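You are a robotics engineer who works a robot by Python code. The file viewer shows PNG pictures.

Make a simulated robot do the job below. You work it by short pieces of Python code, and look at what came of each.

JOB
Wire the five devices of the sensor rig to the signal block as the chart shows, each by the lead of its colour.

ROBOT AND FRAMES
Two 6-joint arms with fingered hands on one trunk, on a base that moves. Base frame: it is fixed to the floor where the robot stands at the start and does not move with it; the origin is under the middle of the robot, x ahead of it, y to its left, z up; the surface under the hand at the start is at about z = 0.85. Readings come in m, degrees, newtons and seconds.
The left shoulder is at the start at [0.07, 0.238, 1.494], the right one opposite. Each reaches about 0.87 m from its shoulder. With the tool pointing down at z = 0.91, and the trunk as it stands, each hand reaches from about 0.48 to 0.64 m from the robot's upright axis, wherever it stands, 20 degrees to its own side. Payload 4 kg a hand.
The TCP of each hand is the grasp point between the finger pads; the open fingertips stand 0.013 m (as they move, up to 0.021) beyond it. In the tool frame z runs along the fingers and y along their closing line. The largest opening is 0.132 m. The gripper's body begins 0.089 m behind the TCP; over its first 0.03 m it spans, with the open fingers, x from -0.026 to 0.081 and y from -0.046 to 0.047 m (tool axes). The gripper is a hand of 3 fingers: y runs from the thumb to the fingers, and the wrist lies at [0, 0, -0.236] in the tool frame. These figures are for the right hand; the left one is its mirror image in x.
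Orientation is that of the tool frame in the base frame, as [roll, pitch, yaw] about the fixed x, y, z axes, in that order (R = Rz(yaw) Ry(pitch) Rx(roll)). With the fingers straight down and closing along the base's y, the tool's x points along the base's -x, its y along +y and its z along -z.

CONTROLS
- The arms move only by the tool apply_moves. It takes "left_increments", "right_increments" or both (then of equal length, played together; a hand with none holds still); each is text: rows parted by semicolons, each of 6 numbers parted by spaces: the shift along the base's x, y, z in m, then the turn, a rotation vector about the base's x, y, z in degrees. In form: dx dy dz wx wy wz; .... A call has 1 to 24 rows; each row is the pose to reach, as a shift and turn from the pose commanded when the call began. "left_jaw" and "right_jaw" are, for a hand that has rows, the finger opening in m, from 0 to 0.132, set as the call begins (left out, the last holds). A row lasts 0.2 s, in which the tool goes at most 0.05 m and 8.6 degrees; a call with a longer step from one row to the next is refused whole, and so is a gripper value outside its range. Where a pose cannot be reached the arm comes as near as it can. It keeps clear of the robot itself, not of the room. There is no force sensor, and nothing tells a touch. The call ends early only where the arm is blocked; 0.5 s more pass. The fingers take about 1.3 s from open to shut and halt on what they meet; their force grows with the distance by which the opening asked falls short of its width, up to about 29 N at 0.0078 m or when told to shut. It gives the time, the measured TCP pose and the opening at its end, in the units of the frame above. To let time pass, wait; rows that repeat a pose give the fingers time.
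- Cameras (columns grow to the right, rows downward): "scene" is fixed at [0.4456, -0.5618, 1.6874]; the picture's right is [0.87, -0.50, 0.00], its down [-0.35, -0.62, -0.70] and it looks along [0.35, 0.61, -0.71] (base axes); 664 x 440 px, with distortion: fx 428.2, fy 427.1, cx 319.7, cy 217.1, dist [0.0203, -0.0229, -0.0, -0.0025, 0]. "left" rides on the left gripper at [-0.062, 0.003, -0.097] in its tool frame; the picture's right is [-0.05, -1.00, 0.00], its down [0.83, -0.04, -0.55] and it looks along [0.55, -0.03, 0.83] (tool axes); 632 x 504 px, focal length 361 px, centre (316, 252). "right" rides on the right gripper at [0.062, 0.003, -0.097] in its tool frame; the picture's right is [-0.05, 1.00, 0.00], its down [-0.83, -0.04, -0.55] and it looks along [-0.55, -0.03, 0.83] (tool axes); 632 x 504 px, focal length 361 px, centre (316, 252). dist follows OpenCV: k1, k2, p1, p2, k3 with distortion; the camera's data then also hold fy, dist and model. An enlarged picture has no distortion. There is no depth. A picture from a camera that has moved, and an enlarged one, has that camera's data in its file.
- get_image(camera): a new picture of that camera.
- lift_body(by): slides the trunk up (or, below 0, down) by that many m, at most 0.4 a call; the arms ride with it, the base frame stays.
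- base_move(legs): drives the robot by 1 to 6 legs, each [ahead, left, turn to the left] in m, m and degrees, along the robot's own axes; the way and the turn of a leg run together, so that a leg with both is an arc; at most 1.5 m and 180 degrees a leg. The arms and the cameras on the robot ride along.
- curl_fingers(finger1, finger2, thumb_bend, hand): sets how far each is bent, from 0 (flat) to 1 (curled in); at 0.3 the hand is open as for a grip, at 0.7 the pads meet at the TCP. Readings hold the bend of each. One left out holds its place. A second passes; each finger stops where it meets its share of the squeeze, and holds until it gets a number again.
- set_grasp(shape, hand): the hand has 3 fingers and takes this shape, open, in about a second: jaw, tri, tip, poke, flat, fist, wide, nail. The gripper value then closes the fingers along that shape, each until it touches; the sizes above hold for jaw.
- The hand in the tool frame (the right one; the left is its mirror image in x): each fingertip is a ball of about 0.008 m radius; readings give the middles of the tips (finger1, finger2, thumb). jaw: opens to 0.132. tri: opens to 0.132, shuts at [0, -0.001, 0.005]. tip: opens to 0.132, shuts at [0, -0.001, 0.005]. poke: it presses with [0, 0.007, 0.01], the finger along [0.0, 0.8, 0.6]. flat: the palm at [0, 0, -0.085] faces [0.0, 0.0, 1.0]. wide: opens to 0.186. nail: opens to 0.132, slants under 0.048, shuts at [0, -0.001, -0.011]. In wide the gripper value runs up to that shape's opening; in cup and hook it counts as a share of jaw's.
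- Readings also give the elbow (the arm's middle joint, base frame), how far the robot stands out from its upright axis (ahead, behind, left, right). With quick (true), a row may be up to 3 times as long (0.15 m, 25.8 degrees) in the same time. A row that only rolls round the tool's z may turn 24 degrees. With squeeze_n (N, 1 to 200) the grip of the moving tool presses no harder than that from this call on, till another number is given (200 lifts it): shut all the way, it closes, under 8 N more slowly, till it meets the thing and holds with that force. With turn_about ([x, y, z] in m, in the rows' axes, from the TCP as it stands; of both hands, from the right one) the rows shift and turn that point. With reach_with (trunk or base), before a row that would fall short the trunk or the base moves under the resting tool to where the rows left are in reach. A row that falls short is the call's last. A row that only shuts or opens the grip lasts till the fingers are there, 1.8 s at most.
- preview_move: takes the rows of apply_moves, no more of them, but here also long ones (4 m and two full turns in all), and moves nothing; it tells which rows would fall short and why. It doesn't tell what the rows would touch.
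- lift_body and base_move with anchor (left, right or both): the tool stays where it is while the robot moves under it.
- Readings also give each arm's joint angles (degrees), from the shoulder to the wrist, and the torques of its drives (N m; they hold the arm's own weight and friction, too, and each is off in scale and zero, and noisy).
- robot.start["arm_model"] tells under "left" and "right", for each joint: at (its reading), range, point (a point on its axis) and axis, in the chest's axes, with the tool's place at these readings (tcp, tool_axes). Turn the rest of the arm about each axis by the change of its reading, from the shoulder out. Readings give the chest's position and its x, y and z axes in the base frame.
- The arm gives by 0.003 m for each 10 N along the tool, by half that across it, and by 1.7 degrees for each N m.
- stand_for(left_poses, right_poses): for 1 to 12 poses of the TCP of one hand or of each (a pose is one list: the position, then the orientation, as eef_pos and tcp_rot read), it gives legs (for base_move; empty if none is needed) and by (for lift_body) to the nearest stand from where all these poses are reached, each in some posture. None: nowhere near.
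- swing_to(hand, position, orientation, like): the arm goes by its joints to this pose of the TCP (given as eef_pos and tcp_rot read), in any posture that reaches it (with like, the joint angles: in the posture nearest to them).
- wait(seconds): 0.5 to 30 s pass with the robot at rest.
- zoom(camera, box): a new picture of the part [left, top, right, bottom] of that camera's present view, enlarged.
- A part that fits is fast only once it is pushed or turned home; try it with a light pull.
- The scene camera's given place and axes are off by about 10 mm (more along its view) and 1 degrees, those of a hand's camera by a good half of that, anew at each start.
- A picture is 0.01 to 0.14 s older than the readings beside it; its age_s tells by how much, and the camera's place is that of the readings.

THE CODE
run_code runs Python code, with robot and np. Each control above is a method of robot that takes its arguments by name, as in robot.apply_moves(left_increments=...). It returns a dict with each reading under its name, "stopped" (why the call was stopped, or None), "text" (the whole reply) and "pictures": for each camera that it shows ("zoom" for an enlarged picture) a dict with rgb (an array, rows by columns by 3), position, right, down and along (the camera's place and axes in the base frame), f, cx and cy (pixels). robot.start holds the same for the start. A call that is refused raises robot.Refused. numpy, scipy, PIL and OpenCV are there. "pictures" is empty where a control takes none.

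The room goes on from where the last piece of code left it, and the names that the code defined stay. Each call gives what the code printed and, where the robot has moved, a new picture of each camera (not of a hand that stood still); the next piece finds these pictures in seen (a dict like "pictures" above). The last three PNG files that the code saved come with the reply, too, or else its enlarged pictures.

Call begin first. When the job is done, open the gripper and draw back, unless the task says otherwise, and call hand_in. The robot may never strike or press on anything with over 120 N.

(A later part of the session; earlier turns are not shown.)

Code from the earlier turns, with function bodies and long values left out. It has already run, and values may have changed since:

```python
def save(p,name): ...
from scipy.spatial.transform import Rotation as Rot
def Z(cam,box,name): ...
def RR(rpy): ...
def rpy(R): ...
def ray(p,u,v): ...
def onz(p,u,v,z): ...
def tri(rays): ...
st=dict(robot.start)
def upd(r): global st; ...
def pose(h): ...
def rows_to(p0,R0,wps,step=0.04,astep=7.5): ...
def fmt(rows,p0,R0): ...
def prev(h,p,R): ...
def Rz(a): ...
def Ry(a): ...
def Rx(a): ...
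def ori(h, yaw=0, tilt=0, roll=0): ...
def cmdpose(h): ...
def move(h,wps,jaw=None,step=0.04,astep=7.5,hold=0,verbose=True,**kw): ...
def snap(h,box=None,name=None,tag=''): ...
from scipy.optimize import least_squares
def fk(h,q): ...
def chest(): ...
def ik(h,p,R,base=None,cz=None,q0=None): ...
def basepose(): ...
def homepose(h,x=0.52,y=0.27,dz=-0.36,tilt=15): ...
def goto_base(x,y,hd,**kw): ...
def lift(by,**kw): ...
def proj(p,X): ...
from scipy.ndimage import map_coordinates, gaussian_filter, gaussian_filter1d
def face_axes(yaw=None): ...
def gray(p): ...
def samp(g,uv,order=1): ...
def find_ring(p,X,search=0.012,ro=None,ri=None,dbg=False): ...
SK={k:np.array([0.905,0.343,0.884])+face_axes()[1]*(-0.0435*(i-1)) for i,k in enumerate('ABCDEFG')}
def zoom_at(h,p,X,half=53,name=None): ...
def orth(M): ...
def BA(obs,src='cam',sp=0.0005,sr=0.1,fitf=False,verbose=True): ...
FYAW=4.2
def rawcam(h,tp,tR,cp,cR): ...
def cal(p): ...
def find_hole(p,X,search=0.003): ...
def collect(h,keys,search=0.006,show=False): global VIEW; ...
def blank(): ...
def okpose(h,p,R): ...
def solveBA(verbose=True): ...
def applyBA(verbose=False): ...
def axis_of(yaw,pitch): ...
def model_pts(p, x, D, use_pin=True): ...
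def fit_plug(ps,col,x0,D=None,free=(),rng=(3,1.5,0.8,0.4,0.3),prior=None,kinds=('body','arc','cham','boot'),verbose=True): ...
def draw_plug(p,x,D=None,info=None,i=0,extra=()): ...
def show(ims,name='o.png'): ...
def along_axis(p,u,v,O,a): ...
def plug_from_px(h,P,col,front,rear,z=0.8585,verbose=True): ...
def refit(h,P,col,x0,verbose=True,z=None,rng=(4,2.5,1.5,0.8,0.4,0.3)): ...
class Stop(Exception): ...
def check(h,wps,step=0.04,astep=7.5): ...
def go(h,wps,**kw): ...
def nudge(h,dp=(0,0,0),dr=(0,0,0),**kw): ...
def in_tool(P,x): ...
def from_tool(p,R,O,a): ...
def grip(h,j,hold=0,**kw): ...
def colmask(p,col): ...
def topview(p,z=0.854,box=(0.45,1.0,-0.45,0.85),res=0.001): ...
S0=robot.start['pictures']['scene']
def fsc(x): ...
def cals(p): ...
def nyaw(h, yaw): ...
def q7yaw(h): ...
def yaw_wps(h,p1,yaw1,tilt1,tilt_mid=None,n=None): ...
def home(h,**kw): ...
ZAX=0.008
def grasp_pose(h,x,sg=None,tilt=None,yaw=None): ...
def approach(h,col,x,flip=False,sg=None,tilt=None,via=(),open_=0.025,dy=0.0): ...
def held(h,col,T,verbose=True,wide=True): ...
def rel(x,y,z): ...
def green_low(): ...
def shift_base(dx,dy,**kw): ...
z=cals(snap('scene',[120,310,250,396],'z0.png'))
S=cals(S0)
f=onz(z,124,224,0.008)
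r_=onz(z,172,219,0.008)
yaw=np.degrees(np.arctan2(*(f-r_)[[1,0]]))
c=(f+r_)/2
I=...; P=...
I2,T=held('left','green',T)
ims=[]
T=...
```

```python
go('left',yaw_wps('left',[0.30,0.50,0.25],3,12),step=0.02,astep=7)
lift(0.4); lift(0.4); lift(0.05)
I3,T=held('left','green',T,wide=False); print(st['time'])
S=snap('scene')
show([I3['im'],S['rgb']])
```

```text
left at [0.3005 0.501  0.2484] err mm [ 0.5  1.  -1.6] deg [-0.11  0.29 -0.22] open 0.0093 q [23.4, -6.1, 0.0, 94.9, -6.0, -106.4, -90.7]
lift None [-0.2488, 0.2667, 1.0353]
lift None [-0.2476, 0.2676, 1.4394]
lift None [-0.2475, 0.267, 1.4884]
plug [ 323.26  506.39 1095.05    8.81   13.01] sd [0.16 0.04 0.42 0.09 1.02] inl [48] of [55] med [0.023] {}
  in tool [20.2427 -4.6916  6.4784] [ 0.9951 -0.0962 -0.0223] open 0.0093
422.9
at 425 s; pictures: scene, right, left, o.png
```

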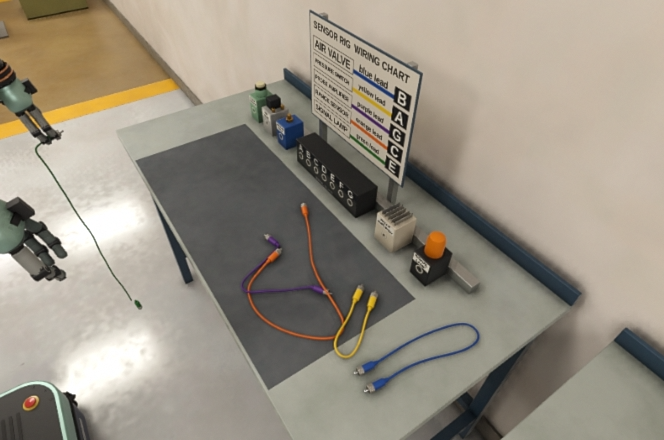

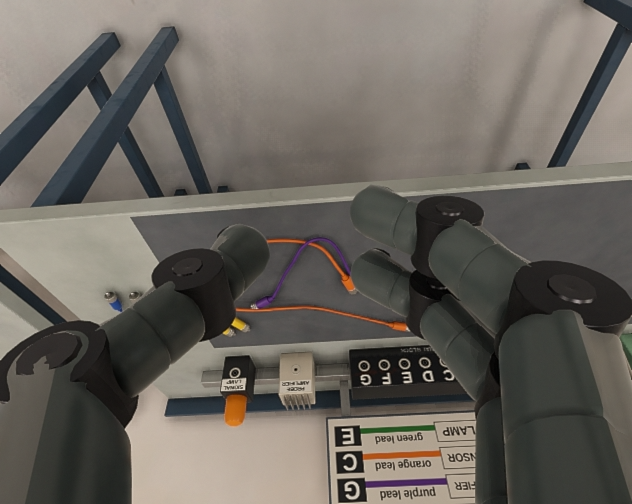

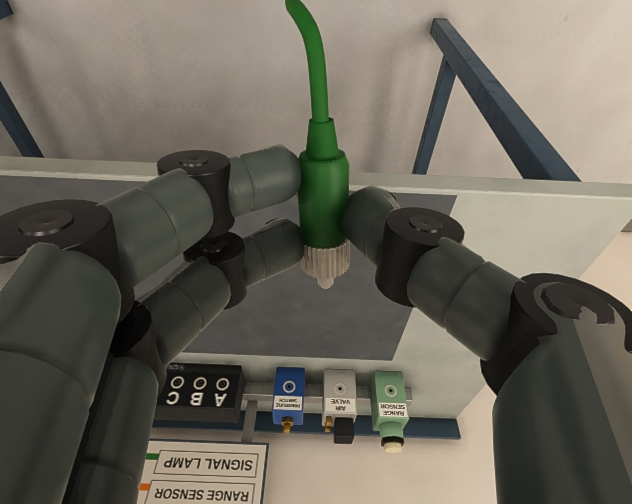

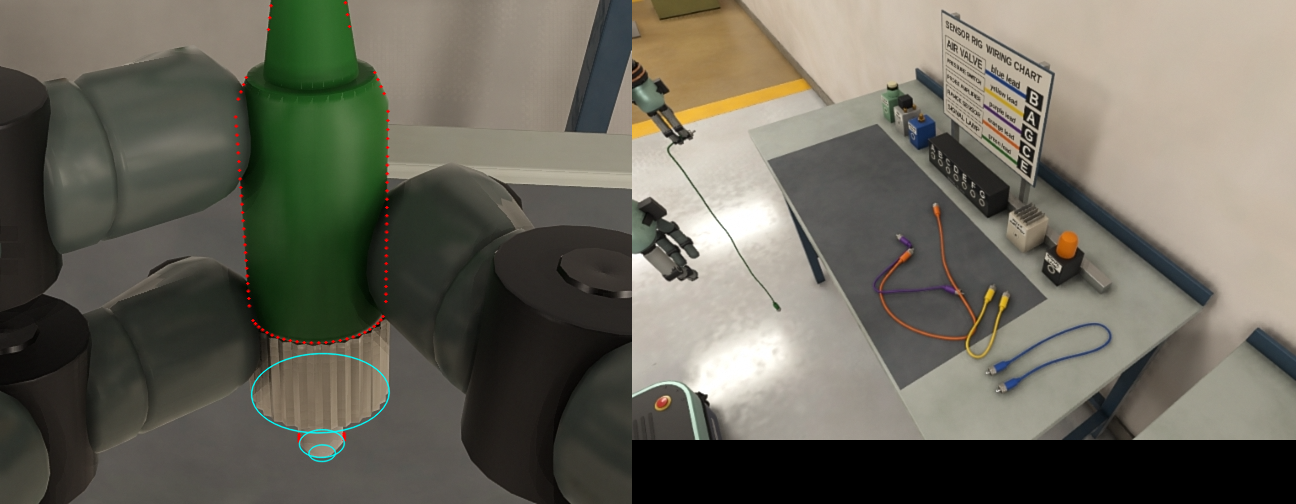

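```python
def holding(h):
    if st[h+'_opening']<0.004: raise Stop('lost the plug')
hd=basepose()[2]
go('left',[(rel(0.54,0.25,1.2),ori('left',hd,33)),(rel(0.56,0.26,1.40),ori('left',hd,60)),(rel(0.57,0.26,1.55),ori('left',hd,78)),(rel(0.57,0.26,1.65),ori('left',hd,86))],step=0.022,astep=4.5)
holding('left')
p=pose('left')[0]; shift_base(0.60-p[0],0.16-p[1]); holding('left')
upd(robot.wait(seconds=8))
I3,T=held('left','green',T,wide=False); print(st['time'],pose('left')[0],[green_low() for i in range(3)])
show([I3['im']])
```

```text
left at [0.3012 0.5624 1.6522] err mm [-2.4  1.1  2.2] deg [ 0.1 -0.4  0.3] open 0.0093 q [59.7, 10.7, 0.0, 131.6, 9.6, -104.3, -82.8]
base None [ 0.038  -0.1354  2.7   ]
plug [ 598.87  163.02 1673.85   48.57   83.39] sd [0.29 0.05 0.09 3.99 0.51] inl [48] of [59] med [0.021] {}
  in tool [20.6922 -4.5402  7.9137] [ 0.9964 -0.0828  0.0162] open 0.0093
447.4 [0.5898 0.1575 1.6544] [(240, 230), (235, 228), (224, 227)]
at 450 s; pictures: scene, right, left, o.png
```

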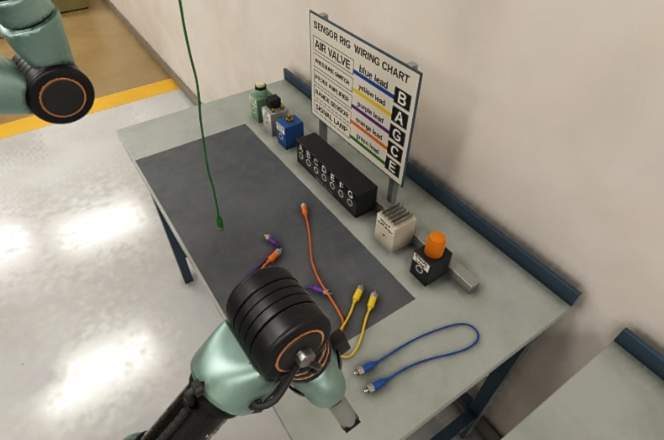

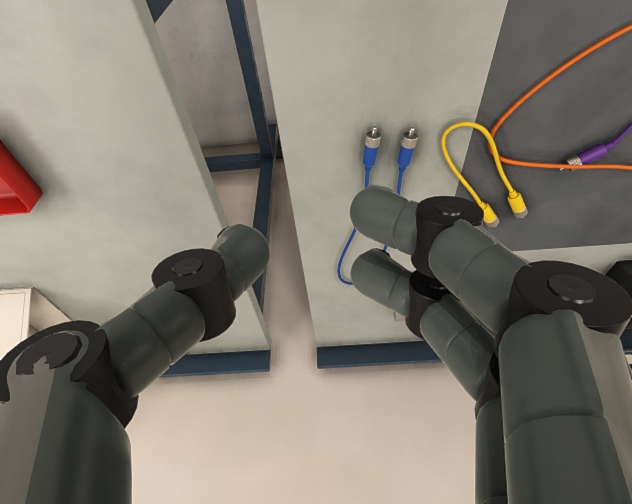

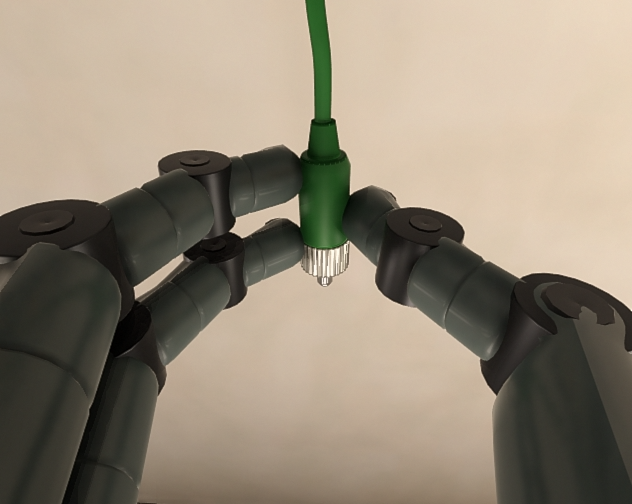

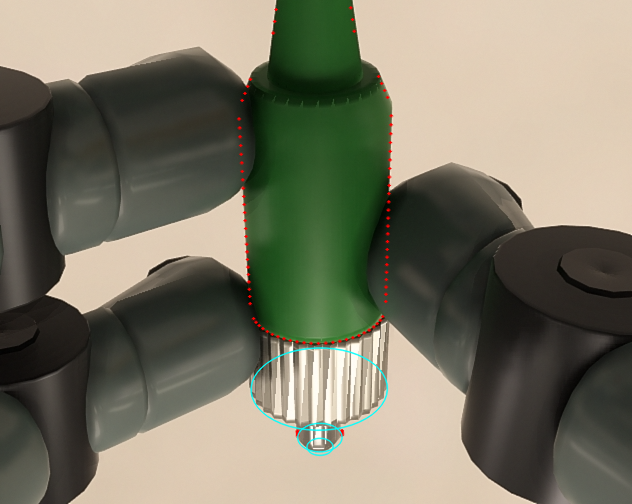

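```python
path=[([0.59,0.16,1.60],4,82),([0.59,0.195,1.565],4,78),([0.588,0.26,1.525],4,75),([0.585,0.33,1.465],4,68),([0.583,0.40,1.40],4,58),([0.58,0.48,1.315],6,47),([0.578,0.56,1.225],12,34),([0.576,0.64,1.12],30,20),([0.574,0.71,1.01],55,8),([0.572,0.76,0.93],75,3)]
ims=[]
for p,yw,tl in path:
    b=basepose(); ry=(Rz(-b[2])@(np.array(p)-np.r_[b[:2],0]))[1]
    if ry>0.33: shift_base(0,min(0.09,ry-0.30),anchor='left')
    go('left',(p,ori('left',yw,tl)),step=0.015,astep=4); holding('left')
    ims.append(snap('scene')['rgb'][100:330,90:400])
show([ims[2],ims[5],ims[7],ims[9]])
```

```text
left at [0.59   0.1609 1.5959] err mm [ 0.   0.9 -4.1] deg [ 0.19 -0.19  0.09] open 0.009 q [51.1, 11.7, 0.0, 135.5, 9.0, -103.7, -81.7]
left at [0.5918 0.1945 1.5611] err mm [ 1.8 -0.5 -3.9] deg [-0.1  -0.11  0.01] open 0.0089 q [45.4, 29.7, 0.0, 135.0, 23.9, -98.0, -69.1]
base None [ 0.0331 -0.0671  3.    ]
left at [0.5872 0.2618 1.5252] err mm [-0.8  1.8  0.2] deg [-0.21 -0.02 -0.37] open 0.0094 q [39.9, 31.4, 0.0, 136.9, 24.8, -96.8, -67.2]
base None [0.0348 0.0043 2.9   ]
left at [0.5846 0.3283 1.4657] err mm [-0.4 -1.7  0.7] deg [-0.27  0.08  0.15] open 0.0094 q [33.2, 30.5, 0.0, 137.5, 24.1, -98.1, -67.2]
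base None [0.0375 0.0714 3.2   ]
left at [0.5841 0.4024 1.3993] err mm [ 1.1  2.4 -0.7] deg [-0.01  0.2   0.  ] open 0.0095 q [27.9, 30.3, 0.0, 135.1, 25.4, -100.5, -68.3]
base None [0.037  0.1483 2.9   ]
left at [0.5815 0.4816 1.3155] err mm [1.5 1.6 0.5] deg [-0.23  0.18  0.08] open 0.0093 q [21.9, 24.0, 0.0, 130.3, 20.0, -103.0, -72.6]
base None [0.0379 0.2165 2.7   ]
left at [0.5783 0.5587 1.2249] err mm [ 0.3 -1.3 -0.1] deg [-0.1  -0.33  0.09] open 0.0093 q [18.3, 15.8, 0.0, 121.5, 10.4, -105.3, -75.3]
base None [0.0338 0.285  3.    ]
left at [0.5742 0.6402 1.118 ] err mm [-1.8  0.2 -2. ] deg [-0.23  0.21  0.07] open 0.0092 q [18.4, 10.2, 0.0, 104.1, 1.4, -104.6, -63.8]
base None [0.036  0.3798 2.8   ]
left at [0.5762 0.7123 1.0107] err mm [2.2 2.3 0.7] deg [-0.03 -0.22  0.27] open 0.0092 q [21.9, 6.0, 0.0, 81.0, -0.6, -97.6, -39.7]
base None [0.0352 0.4306 2.9   ]
left at [0.5705 0.7627 0.9304] err mm [-1.5  2.7  0.4] deg [-0.03 -0.1  -0.11] open 0.0092 q [24.6, 6.3, 0.0, 62.6, 3.0, -86.0, -20.7]
at 495 s; pictures: scene, right, left, o.png
```

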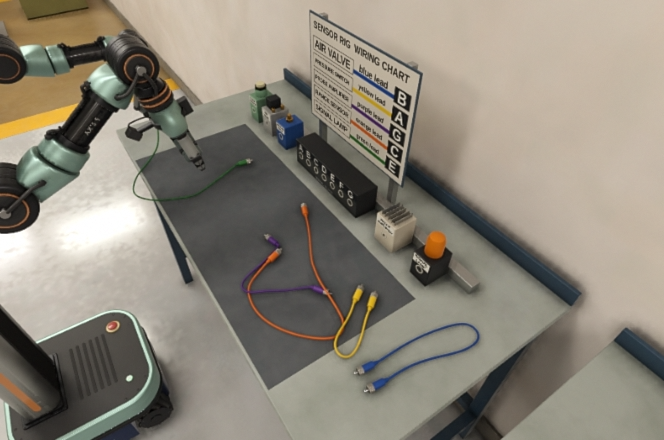

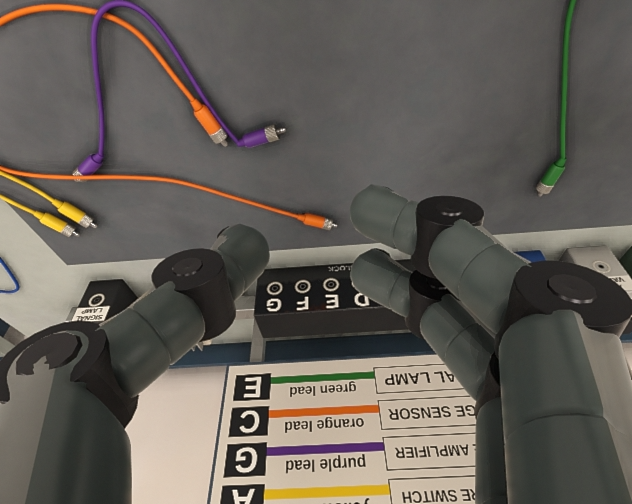

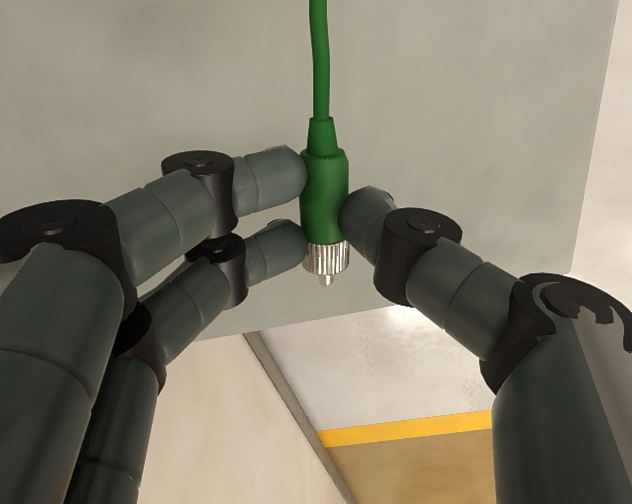

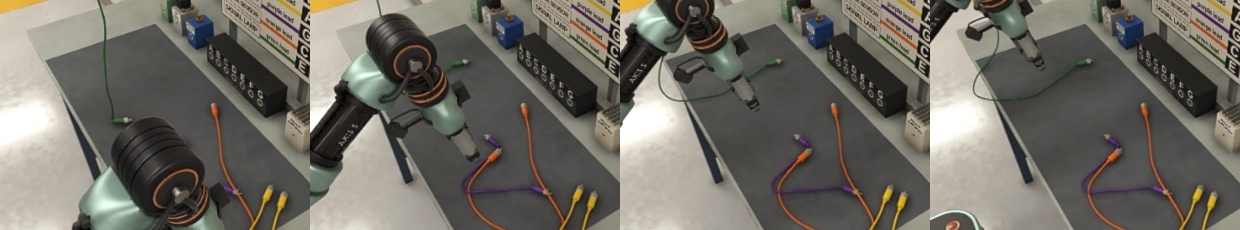

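```python
go('left',yaw_wps('left',[0.60,0.75,0.93],10,3),step=0.015,astep=5); holding('left')
goto_base(0.22,0.46,3.5); holding('left')
lift(-0.12,anchor='left'); holding('left')
print(pose('left')[0],pose('right')[0])
go('right',([0.80,0.20,0.98],ori('right',30,8)),jaw=0.06)
```

```text
left at [0.5997 0.7516 0.9289] err mm [-0.3  1.6 -1.1] deg [ 0.08  0.12 -0.19] open 0.0092 q [29.8, 5.6, 0.0, 54.8, 4.6, -81.7, -86.2]
base None [0.2238, 0.4606, 3.1] [0.2241, 0.4612, 1.4884]
lift None [0.2274, 0.462, 1.3716]
[0.7849 0.7828 0.9308] [0.7553 0.2239 1.0118]
right at [0.8    0.198  0.9794] err mm [ 0.  -2.  -0.6] deg [0.17 0.1  0.03] open 0.0593 q [26.0, 12.0, 0.0, 90.2, 16.0, -109.0, -115.3]
at 504 s; pictures: scene, right, left
```

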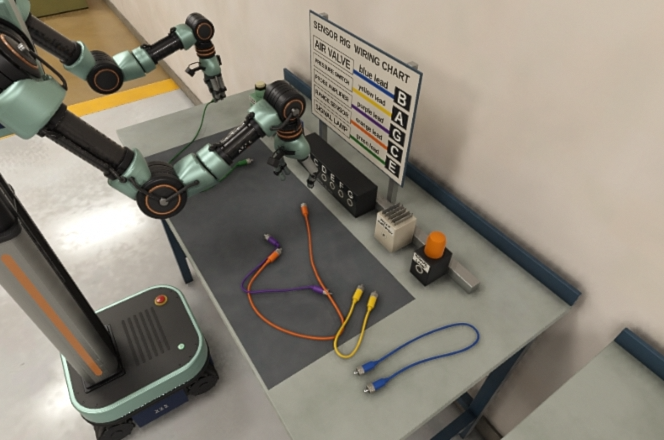

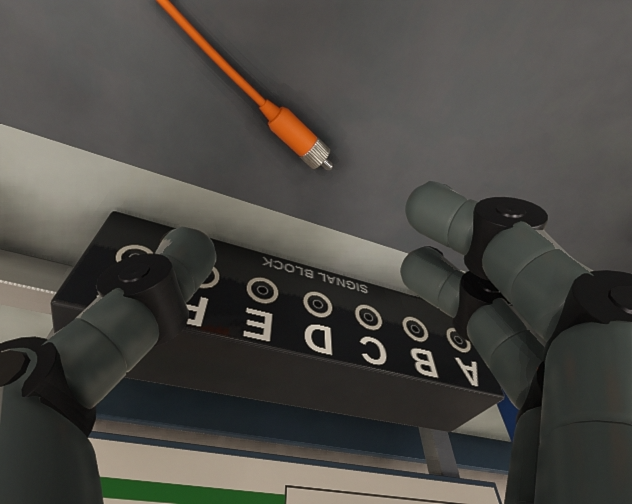

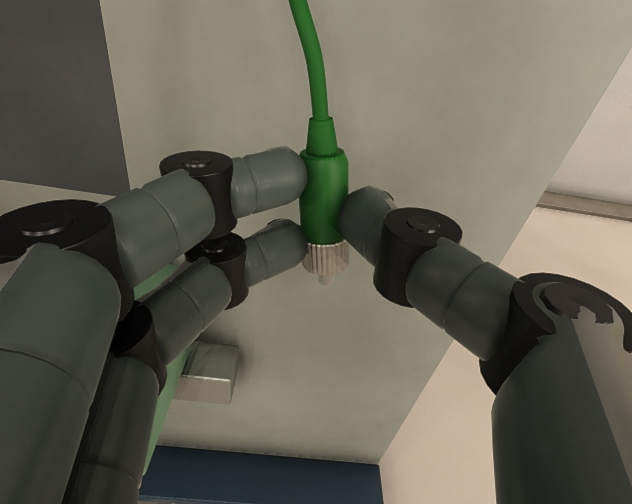

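```python
ZAX=0.8585; SG=-23.0; ZG=0.0065
go('left',([0.77,0.72,0.91],ori('left',10,3)),step=0.015); TG=T
P=cal(snap('right'))
I=plug_from_px('right',P,'orange',(322,160),(276,116),z=ZAX)
I,T=approach('right','orange',I['x'])
grip('right',0.0,squeeze_n=10,hold=3)
I2,T=held('right','orange',T); print(st['right_fingertips'])
nudge('right',[0,0,0.033],step=0.008)
I3,T=held('right','orange',T); print(st['right_fingertips'])
show([I['im'],I2['im'],I3['im']])
```

```text
left at [0.7693 0.7212 0.9113] err mm [-0.7  1.2  1.3] deg [0.06 0.21 0.31] open 0.0098 q [25.2, -1.5, 0.0, 80.3, -1.9, -102.4, -82.7]
plug [826.07 219.1  858.79  71.24   1.42] sd [0.08 0.04 0.22 0.15 0.4 ] inl [83] of [91] med [0.014] {}
plug [825.38 219.71 859.16  71.24   1.54] sd [0.03 0.05 0.14 0.05 0.39] inl [88] of [91] med [0.008] {}
plug [825.35 218.38 858.73  71.07   1.2 ] sd [0.03 0.06 0.13 0.05 0.38] inl [86] of [91] med [0.009] {}
plug [825.93 218.82 858.7   71.08   1.34] sd [0.04 0.07 0.17 0.06 0.43] inl [87] of [91] med [0.012] {}
tcp [0.8194 0.1976 0.865 ] in tool [-21.9259   0.5753   7.0589] [-0.9999 -0.0045  0.0125] 0.025
plug [827.19 217.89 858.34  70.13   1.39] sd [0.04 0.09 0.17 0.08 0.57] inl [49] of [59] med [0.015] {}
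  in tool [-21.6738  -0.9762   7.4527] [-0.9997 -0.0211  0.0117] open 0.0112
[[0.0114, 0.0121, 0.004], [-0.0123, 0.0118, 0.0059], [0.0, -0.015, 0.004]]
plug [827.16 218.93 891.47  70.09   2.14] sd [0.04 0.1  0.15 0.1  0.57] inl [50] of [59] med [0.013] {}
  in tool [-21.8874  -1.0241   7.6814] [-0.9998 -0.022  -0.0003] open 0.0112
[[0.0114, 0.0121, 0.004], [-0.0123, 0.0118, 0.0059], [0.0, -0.015, 0.004]]
at 513 s; pictures: scene, right, left, o.png
```

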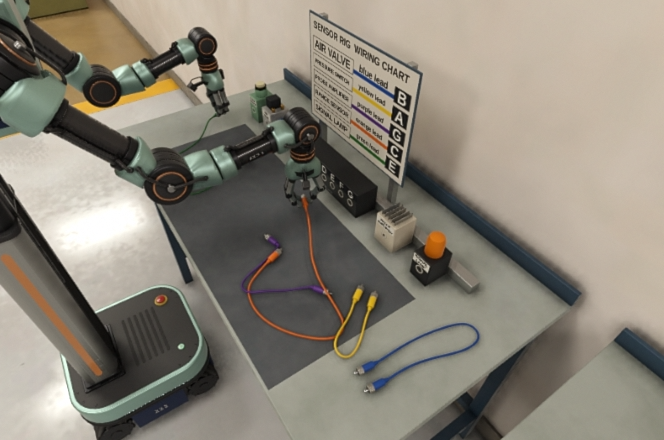

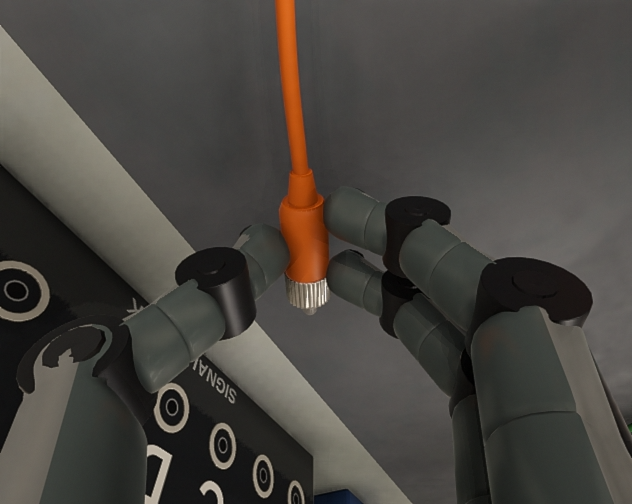

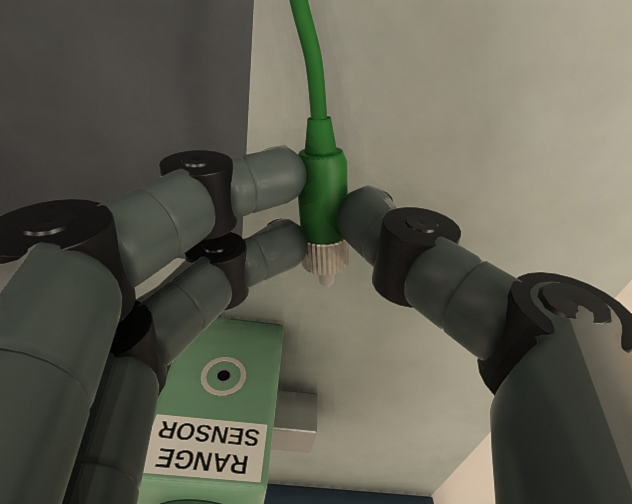

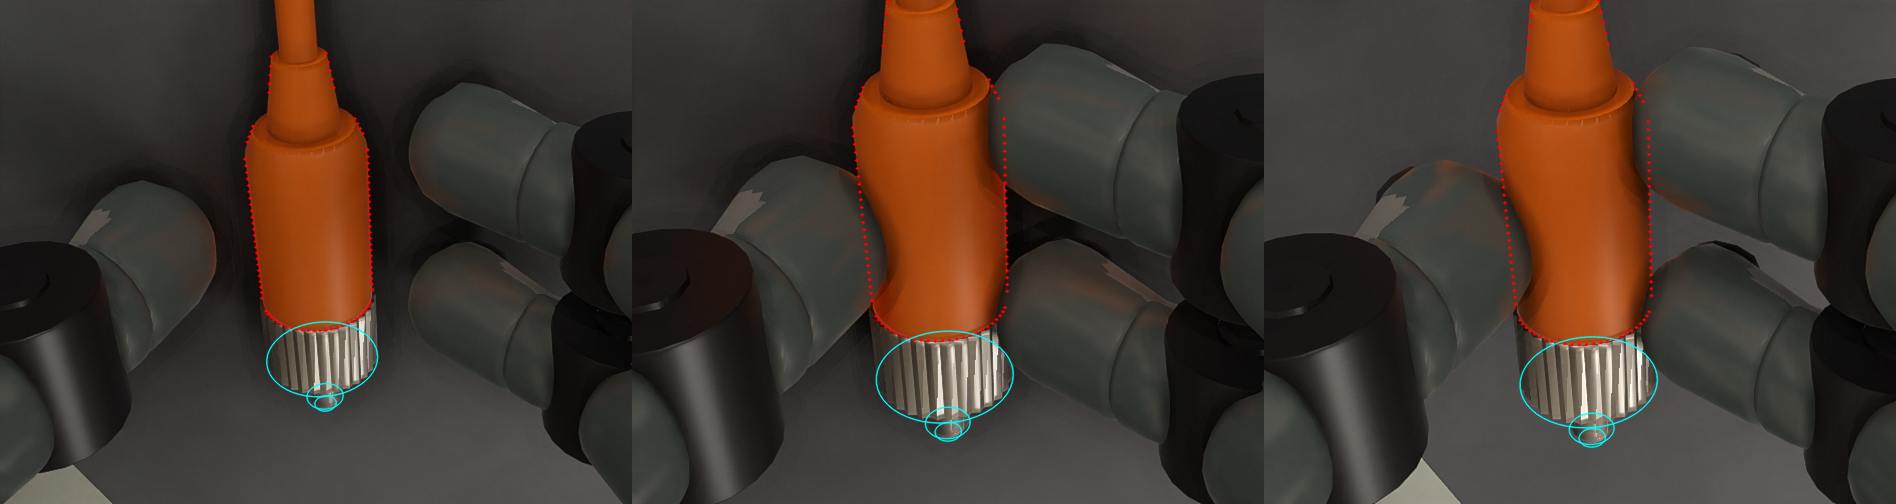

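```python
LP=9.0
NRM,E1,E2=face_axes()
def tool_for(h,T,tip,pitch=0.5):
    O,a=T; R=ori(h,FYAW,0)
    d=R@a; R=Rz(FYAW-np.degrees(np.arctan2(d[1],d[0])))@R
    d=R@a; R=Rot.from_rotvec(-E1*np.radians(pitch-np.degrees(np.arcsin(d[2])))).as_matrix()@R
    return tip-R@(O+a*LP/1000),R
def see_socket(h,P,k,search=0.003):
    z=cal(zoom_at(h,P,SK[k]+E2*0.002)); f=find_hole(z,SK[k],search)
    out=dict(z=z,hole=f,ring=None)
    if f: out['ring']=find_ring(z,f['X'],search=0.0006)
    return out
def measure(h,col,T,k,wide=False):
    I,T=held(h,col,T,verbose=False,wide=wide); P=I['P']; s=see_socket(h,P,k); f=s['hole']; fr=s['ring']
    tip=I['x'][:3]/1000+axis_of(*I['x'][3:])*LP/1000
    X=f['X']; e=(X-tip)*1000
    print('hole-tip n,l,u',np.round([e@NRM,e@E1,e@E2],2),'yaw,pitch',np.round([I['x'][3]-FYAW,I['x'][4]],1),'inl',I['inl'],'T',np.round(T[0]*1000,1),'| hole-SK',np.round((X-SK[k])[1:]*1000,1),'r',round(f['r']*1000,2),f['n'],'| ring',None if fr is None else (np.round((fr['X']-X)[1:]*1000,2),round(fr['r']*1000,3),fr['n']))
    I['sock']=draw_plug(s['z'],I['x'],extra=[X]); I['e']=np.array([e@NRM,e@E1,e@E2]); I['s']=s
    return I,T
k='C'
p,R=tool_for('right',T,SK[k]-NRM*0.02)
go('right',yaw_wps('right',p-NRM*0.02+[0,0,0.005],10,2)+[(p,R)],step=0.012,astep=5)
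I,T=measure('right','orange',T,k)
show([I['im'],I['sock']])
```

```text
right at [0.8593 0.2983 0.8984] err mm [-1.5 -1.9  0. ] deg [ 0.03 -0.21  0.04] open 0.0107 q [41.9, -4.1, 0.0, 50.5, -3.0, -91.7, -89.7]
hole-tip n,l,u [20.88  2.74  0.12] yaw,pitch [0.5 0.7] inl [51] T [-21.9  -1.    7.9] | hole-SK [0.6 0.1] r 3.24 70 | ring (array([-0.  , -0.04]), np.float64(9.724), 90)
at 517 s; pictures: scene, right, o.png
```

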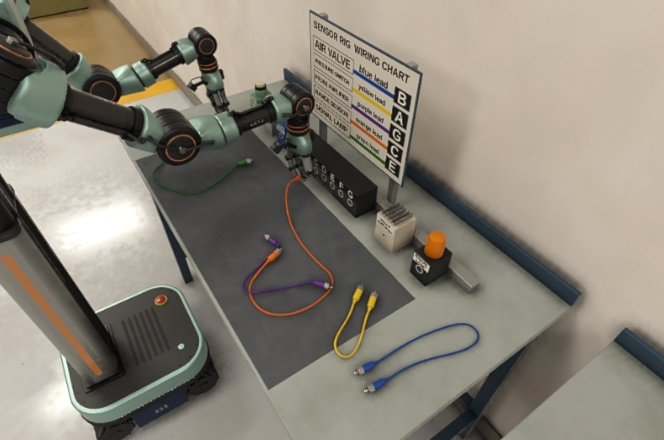

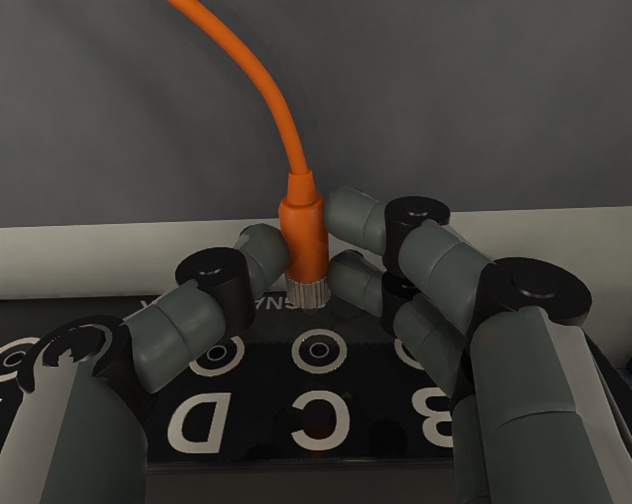

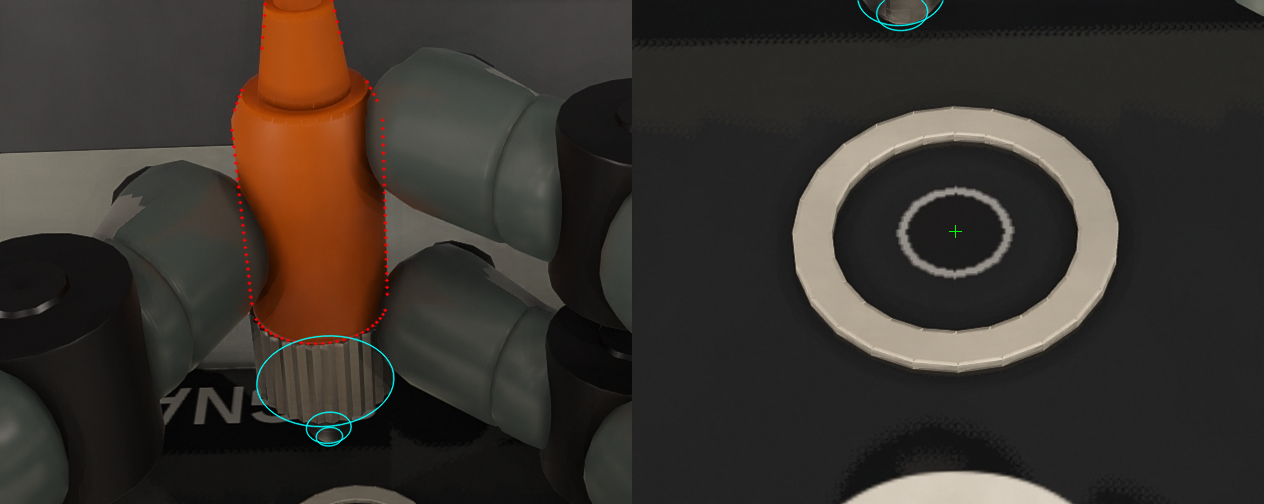

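```python
def step_face(h,n=0,l=0,u=0,dr=(0,0,0),**kw):
    return nudge(h,(NRM*n+E1*l+E2*u)/1000,dr,**kw)
e=I['e']; step_face('right',e[0]-8,e[1],e[2],step=0.005)
for it in range(3):
    I,T=measure('right','orange',T,k); e=I['e']
    if abs(e[1])<0.35 and abs(e[2])<0.4: break
    step_face('right',0,e[1],e[2])
print(st['right_joint torques'])
s=snap('scene',[270,140,380,213])
show([I['sock'],s['rgb']])
```

```text
hole-tip n,l,u [ 8.25 -1.83 -0.22] yaw,pitch [0.5 0.5] inl [50] T [-22.  -1.   8.] | hole-SK [0.5 1.3] r 3.26 70 | ring (array([-0.06, -0.15]), np.float64(9.804), 76)
hole-tip n,l,u [6.82 0.38 1.16] yaw,pitch [0.4 0.7] inl [50] T [-22.  -1.   8.] | hole-SK [0.3 0.4] r 3.23 70 | ring (array([-0.04, -0.12]), np.float64(9.715), 78)
hole-tip n,l,u [7.13 0.24 0.87] yaw,pitch [0.5 0.8] inl [50] T [-22.  -1.   8.] | hole-SK [0.6 1.7] r 3.22 70 | ring (array([-0.04, -0.11]), np.float64(9.694), 77)
[17.17, -2.24, -1.03, 6.35, -0.09, 0.17, 0.1]
at 520 s; pictures: scene, right, o.png
```

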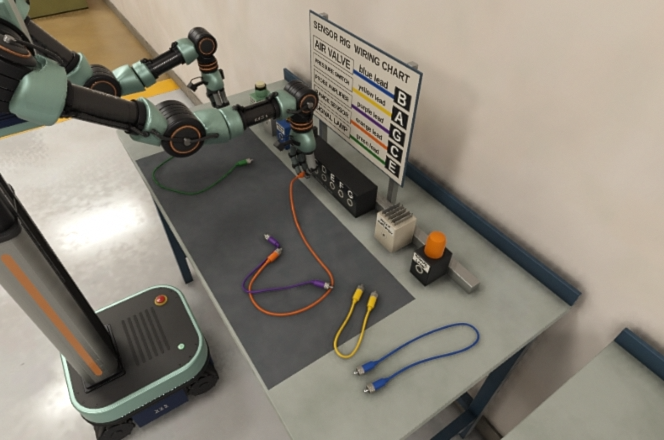

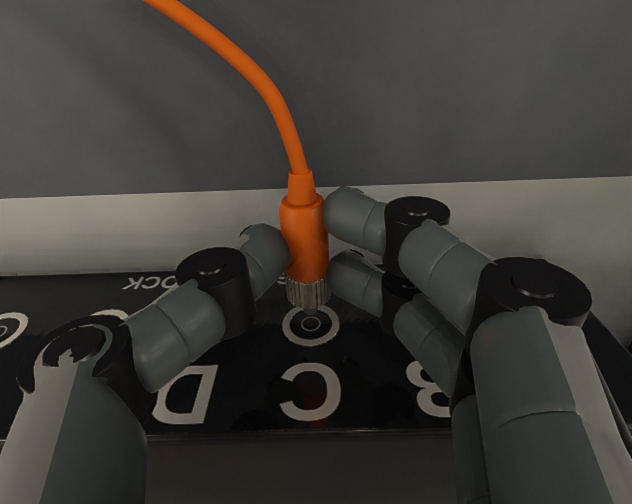

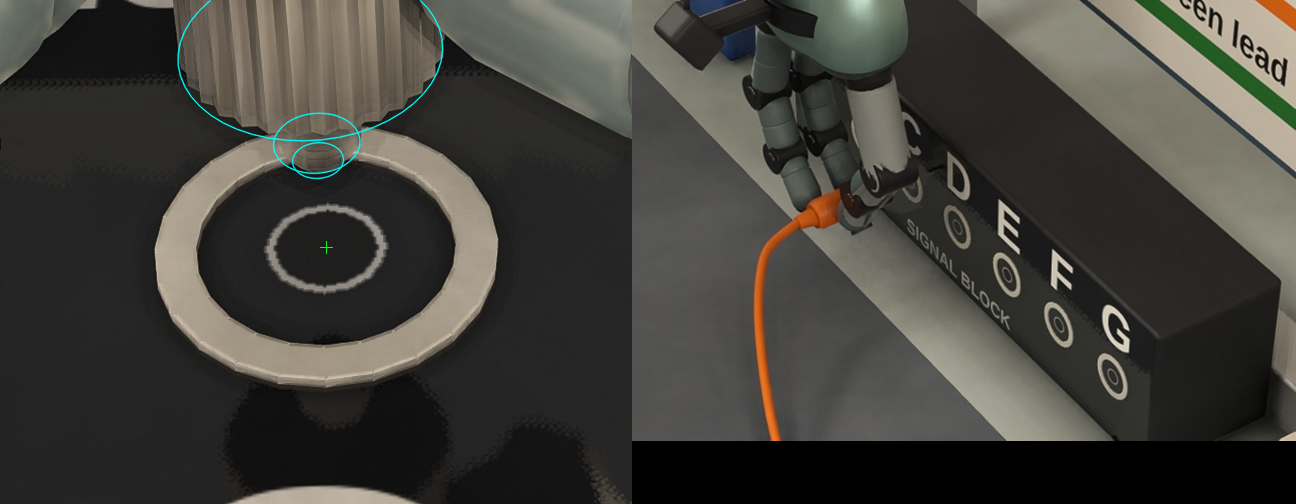

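```python
RM=0.009725
def measure(h,col,T,k,wide=False):
    I,T=held(h,col,T,verbose=False,wide=wide); P=I['P']; s=see_socket(h,P,k); f=s['hole']; fr=s['ring']
    tip=I['x'][:3]/1000+axis_of(*I['x'][3:])*LP/1000
    X=f['X']; used='plane'
    if fr is not None and fr['n']>=55 and abs(fr['r']/RM-1)<0.02 and np.linalg.norm(fr['X']-X)<0.0005:
        X=P['position']+(X-P['position'])*(0.2+0.8*RM/fr['r']); used='ring'
    e=(X-tip)*1000
    print('hole-tip n,l,u',np.round([e@NRM,e@E1,e@E2],2),used,'yaw,pitch',np.round([I['x'][3]-FYAW,I['x'][4]],1),'inl',I['inl'],'T',np.round(T[0]*1000,1),'| hole-SK',np.round((X-SK[k])*1000,1),'r',round(f['r']*1000,2),f['n'],'| ring',None if fr is None else (round(fr['r']*1000,3),fr['n']))
    I['sock']=draw_plug(s['z'],I['x'],extra=[X]); I['e']=np.array([e@NRM,e@E1,e@E2]); I['s']=s
    return I,T
def track(h,col,T,k):
    # near or in the socket: pin tip from the readings, and a picture
    I,T=held(h,col,T,verbose=False,wide=False); P=I['P']
    tip=I['x'][:3]/1000+axis_of(*I['x'][3:])*LP/1000; e=(SK[k]-tip)*1000
    z=cal(zoom_at(h,P,SK[k]+E2*0.002)); fr=ring_arc(z,SK[k])
    e2=None
    if fr is not None: e2=(fr-tip)*1000; e2=np.round([e2@NRM,e2@E1,e2@E2],2)
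    print('t',st['time'],'SK-tip',np.round([e@NRM,e@E1,e@E2],2),'arc-tip',e2,'yaw,pitch',np.round([I['x'][3]-FYAW,I['x'][4]],1),'inl',I['inl'],'T',np.round(T[0]*1000,1),'lag',np.round(((cmdpose(h)[0]-P['mp'])@np.c_[NRM,E1,E2])*1000,1),'tq',st[h+'_joint torques'][:6])
    I['sock']=draw_plug(z,I['x']); I['z']=z; I['e']=np.array([e@NRM,e@E1,e@E2]); return I,T
def ring_arc(p,X):
    g=gaussian_filter(gray(p),0.7); X=np.array(X,float)
    th=np.radians(np.linspace(5,175,60)); D=np.cos(th)[:,None]*E1+np.sin(th)[:,None]*E2
    for rg in (0.003,0.0012):
        rr=np.arange(0.0112-rg,0.0112+rg,0.00004)
        pr=samp(g,proj(p,X+rr[None,:,None]*D[:,None,:])); d=gaussian_filter1d(pr,3,axis=1,order=1)
        r=rr[d.argmin(1)]; w=-d.min(1); good=w>0.4*np.percentile(w,80)
        s=least_squares(lambda c:((r-0.0112-c[0]*np.cos(th)-c[1]*np.sin(th))/0.0001)[good],[0,0],loss='cauchy',x_scale=0.001)
        X=X+s.x[0]*E1+s.x[1]*E2
    return X if (np.abs(s.fun)<2).sum()>20 else None
I,T=measure('right','orange',T,k); e=I['e']; print(ring_arc(I['s']['z'],SK[k])-I['s']['hole']['X'])
ims=[]
step_face('right',e[0]-1.0,e[1],e[2],step=0.003); I,T=track('right','orange',T,k); ims.append(I['sock'])
step_face('right',4,step=0.002); I,T=track('right','orange',T,k); ims.append(I['sock'])
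show(ims)
```

```text
hole-tip n,l,u [ 7.62 -0.13 -1.69] ring yaw,pitch [0.4 0.5] inl [51] T [-22.  -1.   8.] | hole-SK [ 0.1 -0.7  1.1] r 3.23 70 | ring (np.float64(9.722), 73)
[-0.      0.     -0.0001]
t 520.8 SK-tip [ 0.5  -0.23  0.26] arc-tip [ 0.5  -0.8   0.27] yaw,pitch [ 1.  -0.2] inl [49] T [-22.   -0.8   8.5] lag [ 0.1  1.6 -0.4] tq [17.42, -2.04, -0.61, 6.52, 0.01, 0.13]
code20:53: RuntimeWarning: invalid value encountered in sqrt
  try: sd=np.sqrt(np.diag(np.linalg.inv(s.jac.T@s.jac)))
t 521.7 SK-tip [-0.72 -1.82 -0.12] arc-tip [-0.72 -1.51  1.05] yaw,pitch [ 4.8 -0.2] inl [1] T [-18.7   0.9   8.5] lag [-0.4  2.2 -0.8] tq [16.71, -2.17, -0.97, 6.47, -0.05, 0.1]
at 522 s; pictures: scene, right, o.png
```

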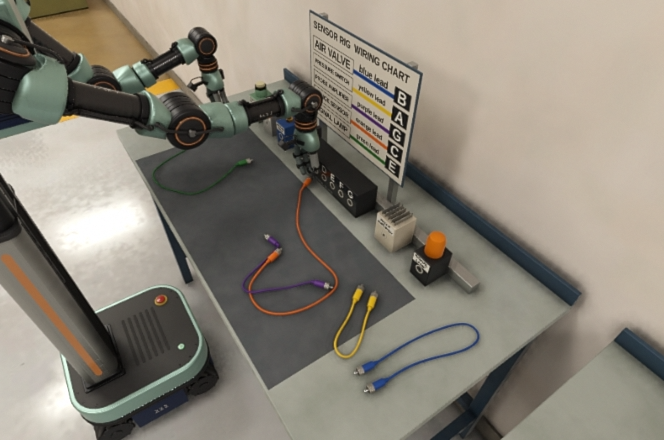

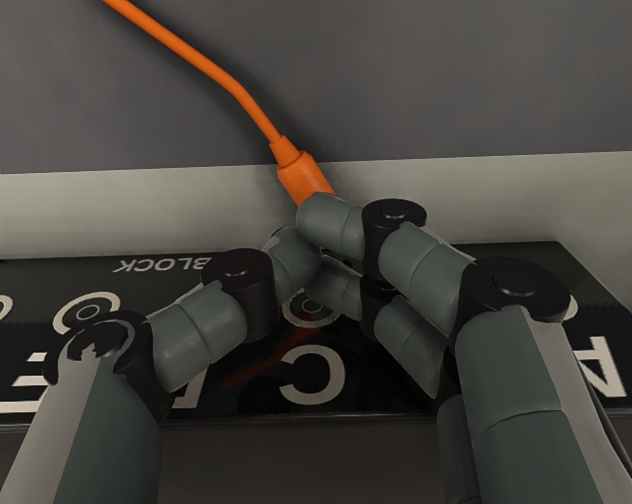

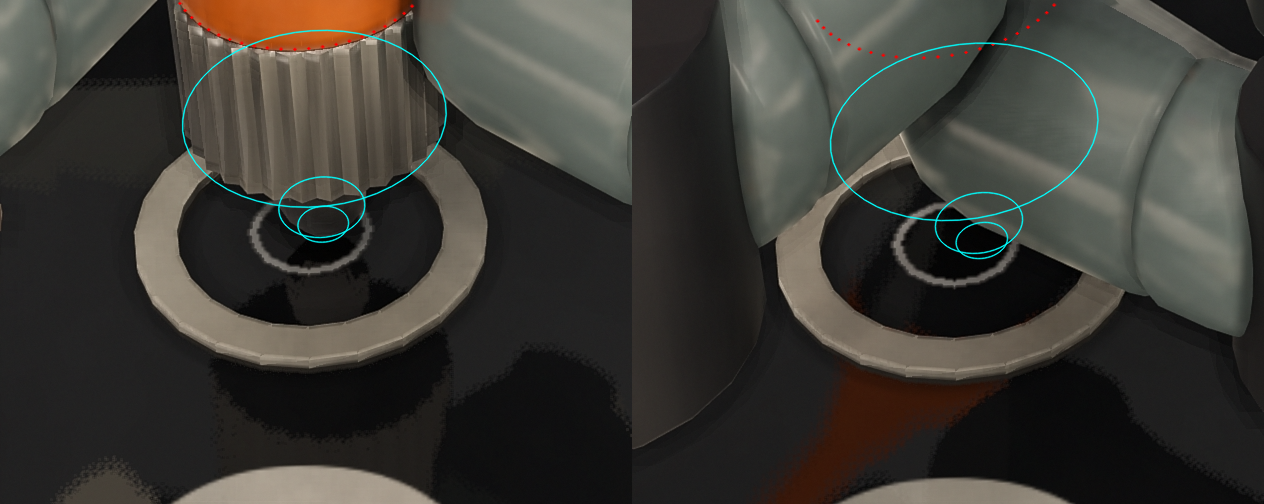

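```python
step_face('right',-15,jaw=0.035,hold=3)
def cam_vs_socket(h,k):
    P=cal(snap(h)); s=see_socket(h,P,k); f=s['hole']; fr=s['ring']
    v=(f['X']-P['position'])*(RM/fr['r'])
    # tool point relative to the socket, using only the camera for position
    tcp=P['mp']-P['position']
    e=(v-tcp)*1000
    return np.array([e@NRM,e@E1,e@E2])
def F(v): return np.array([v@NRM,v@E1,v@E2])
def rep(tag):
    e=cam_vs_socket('right','C'); c=F((SK['C']-cmdpose('right')[0])*1000); m=F((SK['C']-pose('right')[0])*1000)
    print(tag,'cam',np.round(e,2),'cam-cmd',np.round(e-c,2),'read-cmd',np.round(m-c,2),st['chest position'])
rep('start')
for l,u in [(0,0),(0,0),(1,0),(0,1),(-0.5,0),(0,-0.5)]:
    step_face('right',-10,l,u); rep('back')
    step_face('right',10,step=0.004); rep('fwd %s %s'%(l,u))
for i in range(3):
    step_face('right',2); rep('+2')
blank()
```

```text
start cam [42.61  0.55 -7.05] cam-cmd [0.15 2.48 0.61] read-cmd [-1.44  1.71  0.72] [0.2275, 0.4613, 1.3684]
back cam [53.44  0.05 -8.24] cam-cmd [ 0.98  1.99 -0.58] read-cmd [ 1.24  2.38 -0.78] [0.2261, 0.4623, 1.3688]
fwd 0 0 cam [43.81  0.23 -7.38] cam-cmd [1.34 2.17 0.28] read-cmd [ 2.87  1.7  -1.18] [0.2264, 0.4606, 1.3691]
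back cam [52.21 -0.05 -8.27] cam-cmd [-0.25  1.89 -0.61] read-cmd [-0.04  1.37  0.02] [0.2271, 0.4615, 1.3693]
fwd 0 0 cam [42.5  -1.38 -8.1 ] cam-cmd [ 0.04  0.56 -0.45] read-cmd [ 0.3  -0.42 -1.18] [0.2267, 0.4633, 1.3691]
back cam [53.71 -3.   -8.01] cam-cmd [ 1.24 -0.06 -0.35] read-cmd [ 1.7  -1.26  0.02] [0.2265, 0.4633, 1.3691]
fwd 1 0 cam [43.08 -2.64 -8.01] cam-cmd [ 0.62  0.3  -0.35] read-cmd [ 0.86 -0.07 -0.38] [0.2265, 0.4633, 1.3691]
back cam [53.32 -1.85 -8.21] cam-cmd [0.86 1.08 0.45] read-cmd [0.24 0.65 0.02] [0.2263, 0.4633, 1.3691]
fwd 0 1 cam [42.77 -1.86 -8.3 ] cam-cmd [0.31 1.08 0.36] read-cmd [ 0.63  0.85 -0.18] [0.2265, 0.4633, 1.3691]
back cam [53.2  -1.86 -9.64] cam-cmd [ 0.74  0.58 -0.98] read-cmd [ 1.09  0.89 -1.08] [0.227, 0.4625, 1.3688]
fwd -0.5 0 cam [42.83 -2.05 -8.93] cam-cmd [ 0.37  0.39 -0.28] read-cmd [ 0.3  -0.02 -1.38] [0.2264, 0.4621, 1.3692]
back cam [52.73 -1.26 -9.56] cam-cmd [ 0.27  1.18 -1.4 ] read-cmd [ 0.03  1.37 -1.68] [0.2256, 0.4621, 1.3688]
fwd 0 -0.5 cam [42.31 -0.93 -8.59] cam-cmd [-0.15  1.5  -0.43] read-cmd [-0.55  2.05 -0.38] [0.2271, 0.4623, 1.3686]
+2 cam [40.45 -1.43 -8.84] cam-cmd [-0.02  1.01 -0.68] read-cmd [ 0.15  0.74 -0.38] [0.2271, 0.4623, 1.3686]
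+2 cam [38.44 -1.46 -9.3 ] cam-cmd [-0.02  0.98 -1.14] read-cmd [-0.33 -0.18 -0.98] [0.227, 0.4623, 1.3687]
+2 cam [36.79 -1.34 -8.3 ] cam-cmd [ 0.32  1.09 -0.14] read-cmd [ 1.02  0.47 -0.08] [0.2272, 0.4623, 1.3686]
at 535 s; pictures: scene, right, blank.png
```

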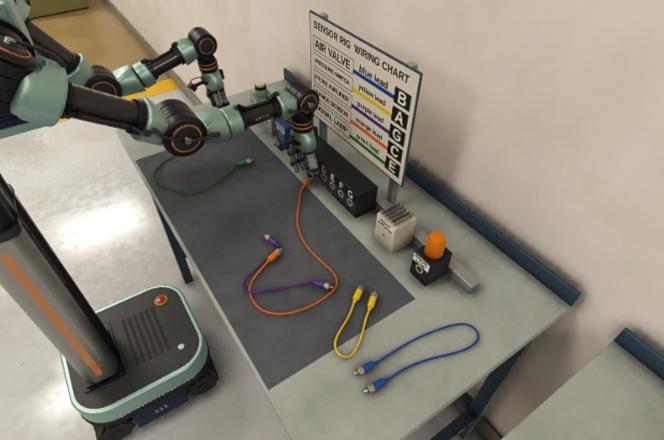

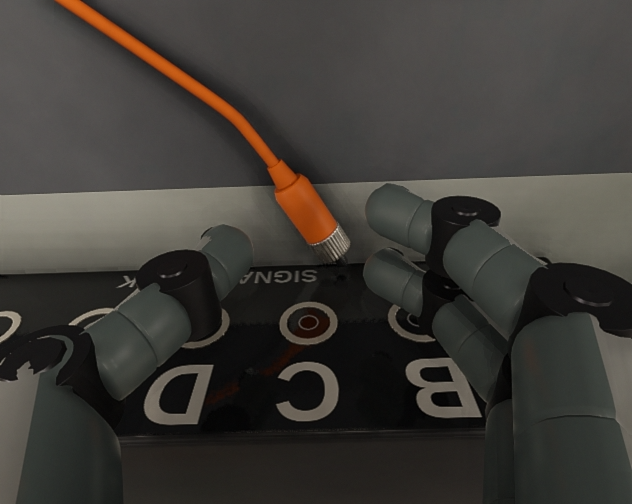

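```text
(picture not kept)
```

```python
P=cal(snap('right'))
I=plug_from_px('right',P,'orange',(335,250),(287,180),z=ZAX); x=I['x']
c=x[:3]/1000+axis_of(x[3],0)*(-0.030); print(c,(SK['C']-c)@NRM)
R=ori('right',17,3); gp=np.r_[c[:2],ZAX]-R@np.array([0,0,0.0085])
go('right',[(np.r_[gp[:2],0.90],R)],jaw=0.042,hold=2)
P=cal(snap('right')); d=gp-P['mp']; nudge('right',d,step=0.008)
a=snap('right')['rgb']
grip('right',0.0,squeeze_n=4,hold=4)
print(st['right_opening'])
b=snap('right')['rgb']
p,R=cmdpose('right')
go('right',(p-NRM*0.06-E1*0.01+[0,0,0.002],ori('right',20,3)),step=0.01)
grip('right',0.035); nudge('right',[0,0,0.06],step=0.015)
show([a,b])
```

```text
plug [900.59 314.53 858.83  33.52   0.73] sd [0.06 0.05 0.18 0.14 0.46] inl [81] of [91] med [0.014] {}
[0.8756 0.298  0.8588] 0.03634971119902479
right at [0.8764 0.2968 0.9008] err mm [ 1.3 -1.   0.8] deg [ 0.23  0.28 -0.18] open 0.0408 q [43.8, -3.6, 0.0, 48.0, -1.9, -88.9, -101.3]
0.0085
right at [0.8144 0.2833 0.8676] err mm [-0.1 -0.9 -0.3] deg [-0.09 -0.03 -0.01] open 0.0077 q [28.5, -3.0, 0.0, 67.5, -1.9, -93.0, -105.7]
at 544 s; pictures: scene, right, o.png
```

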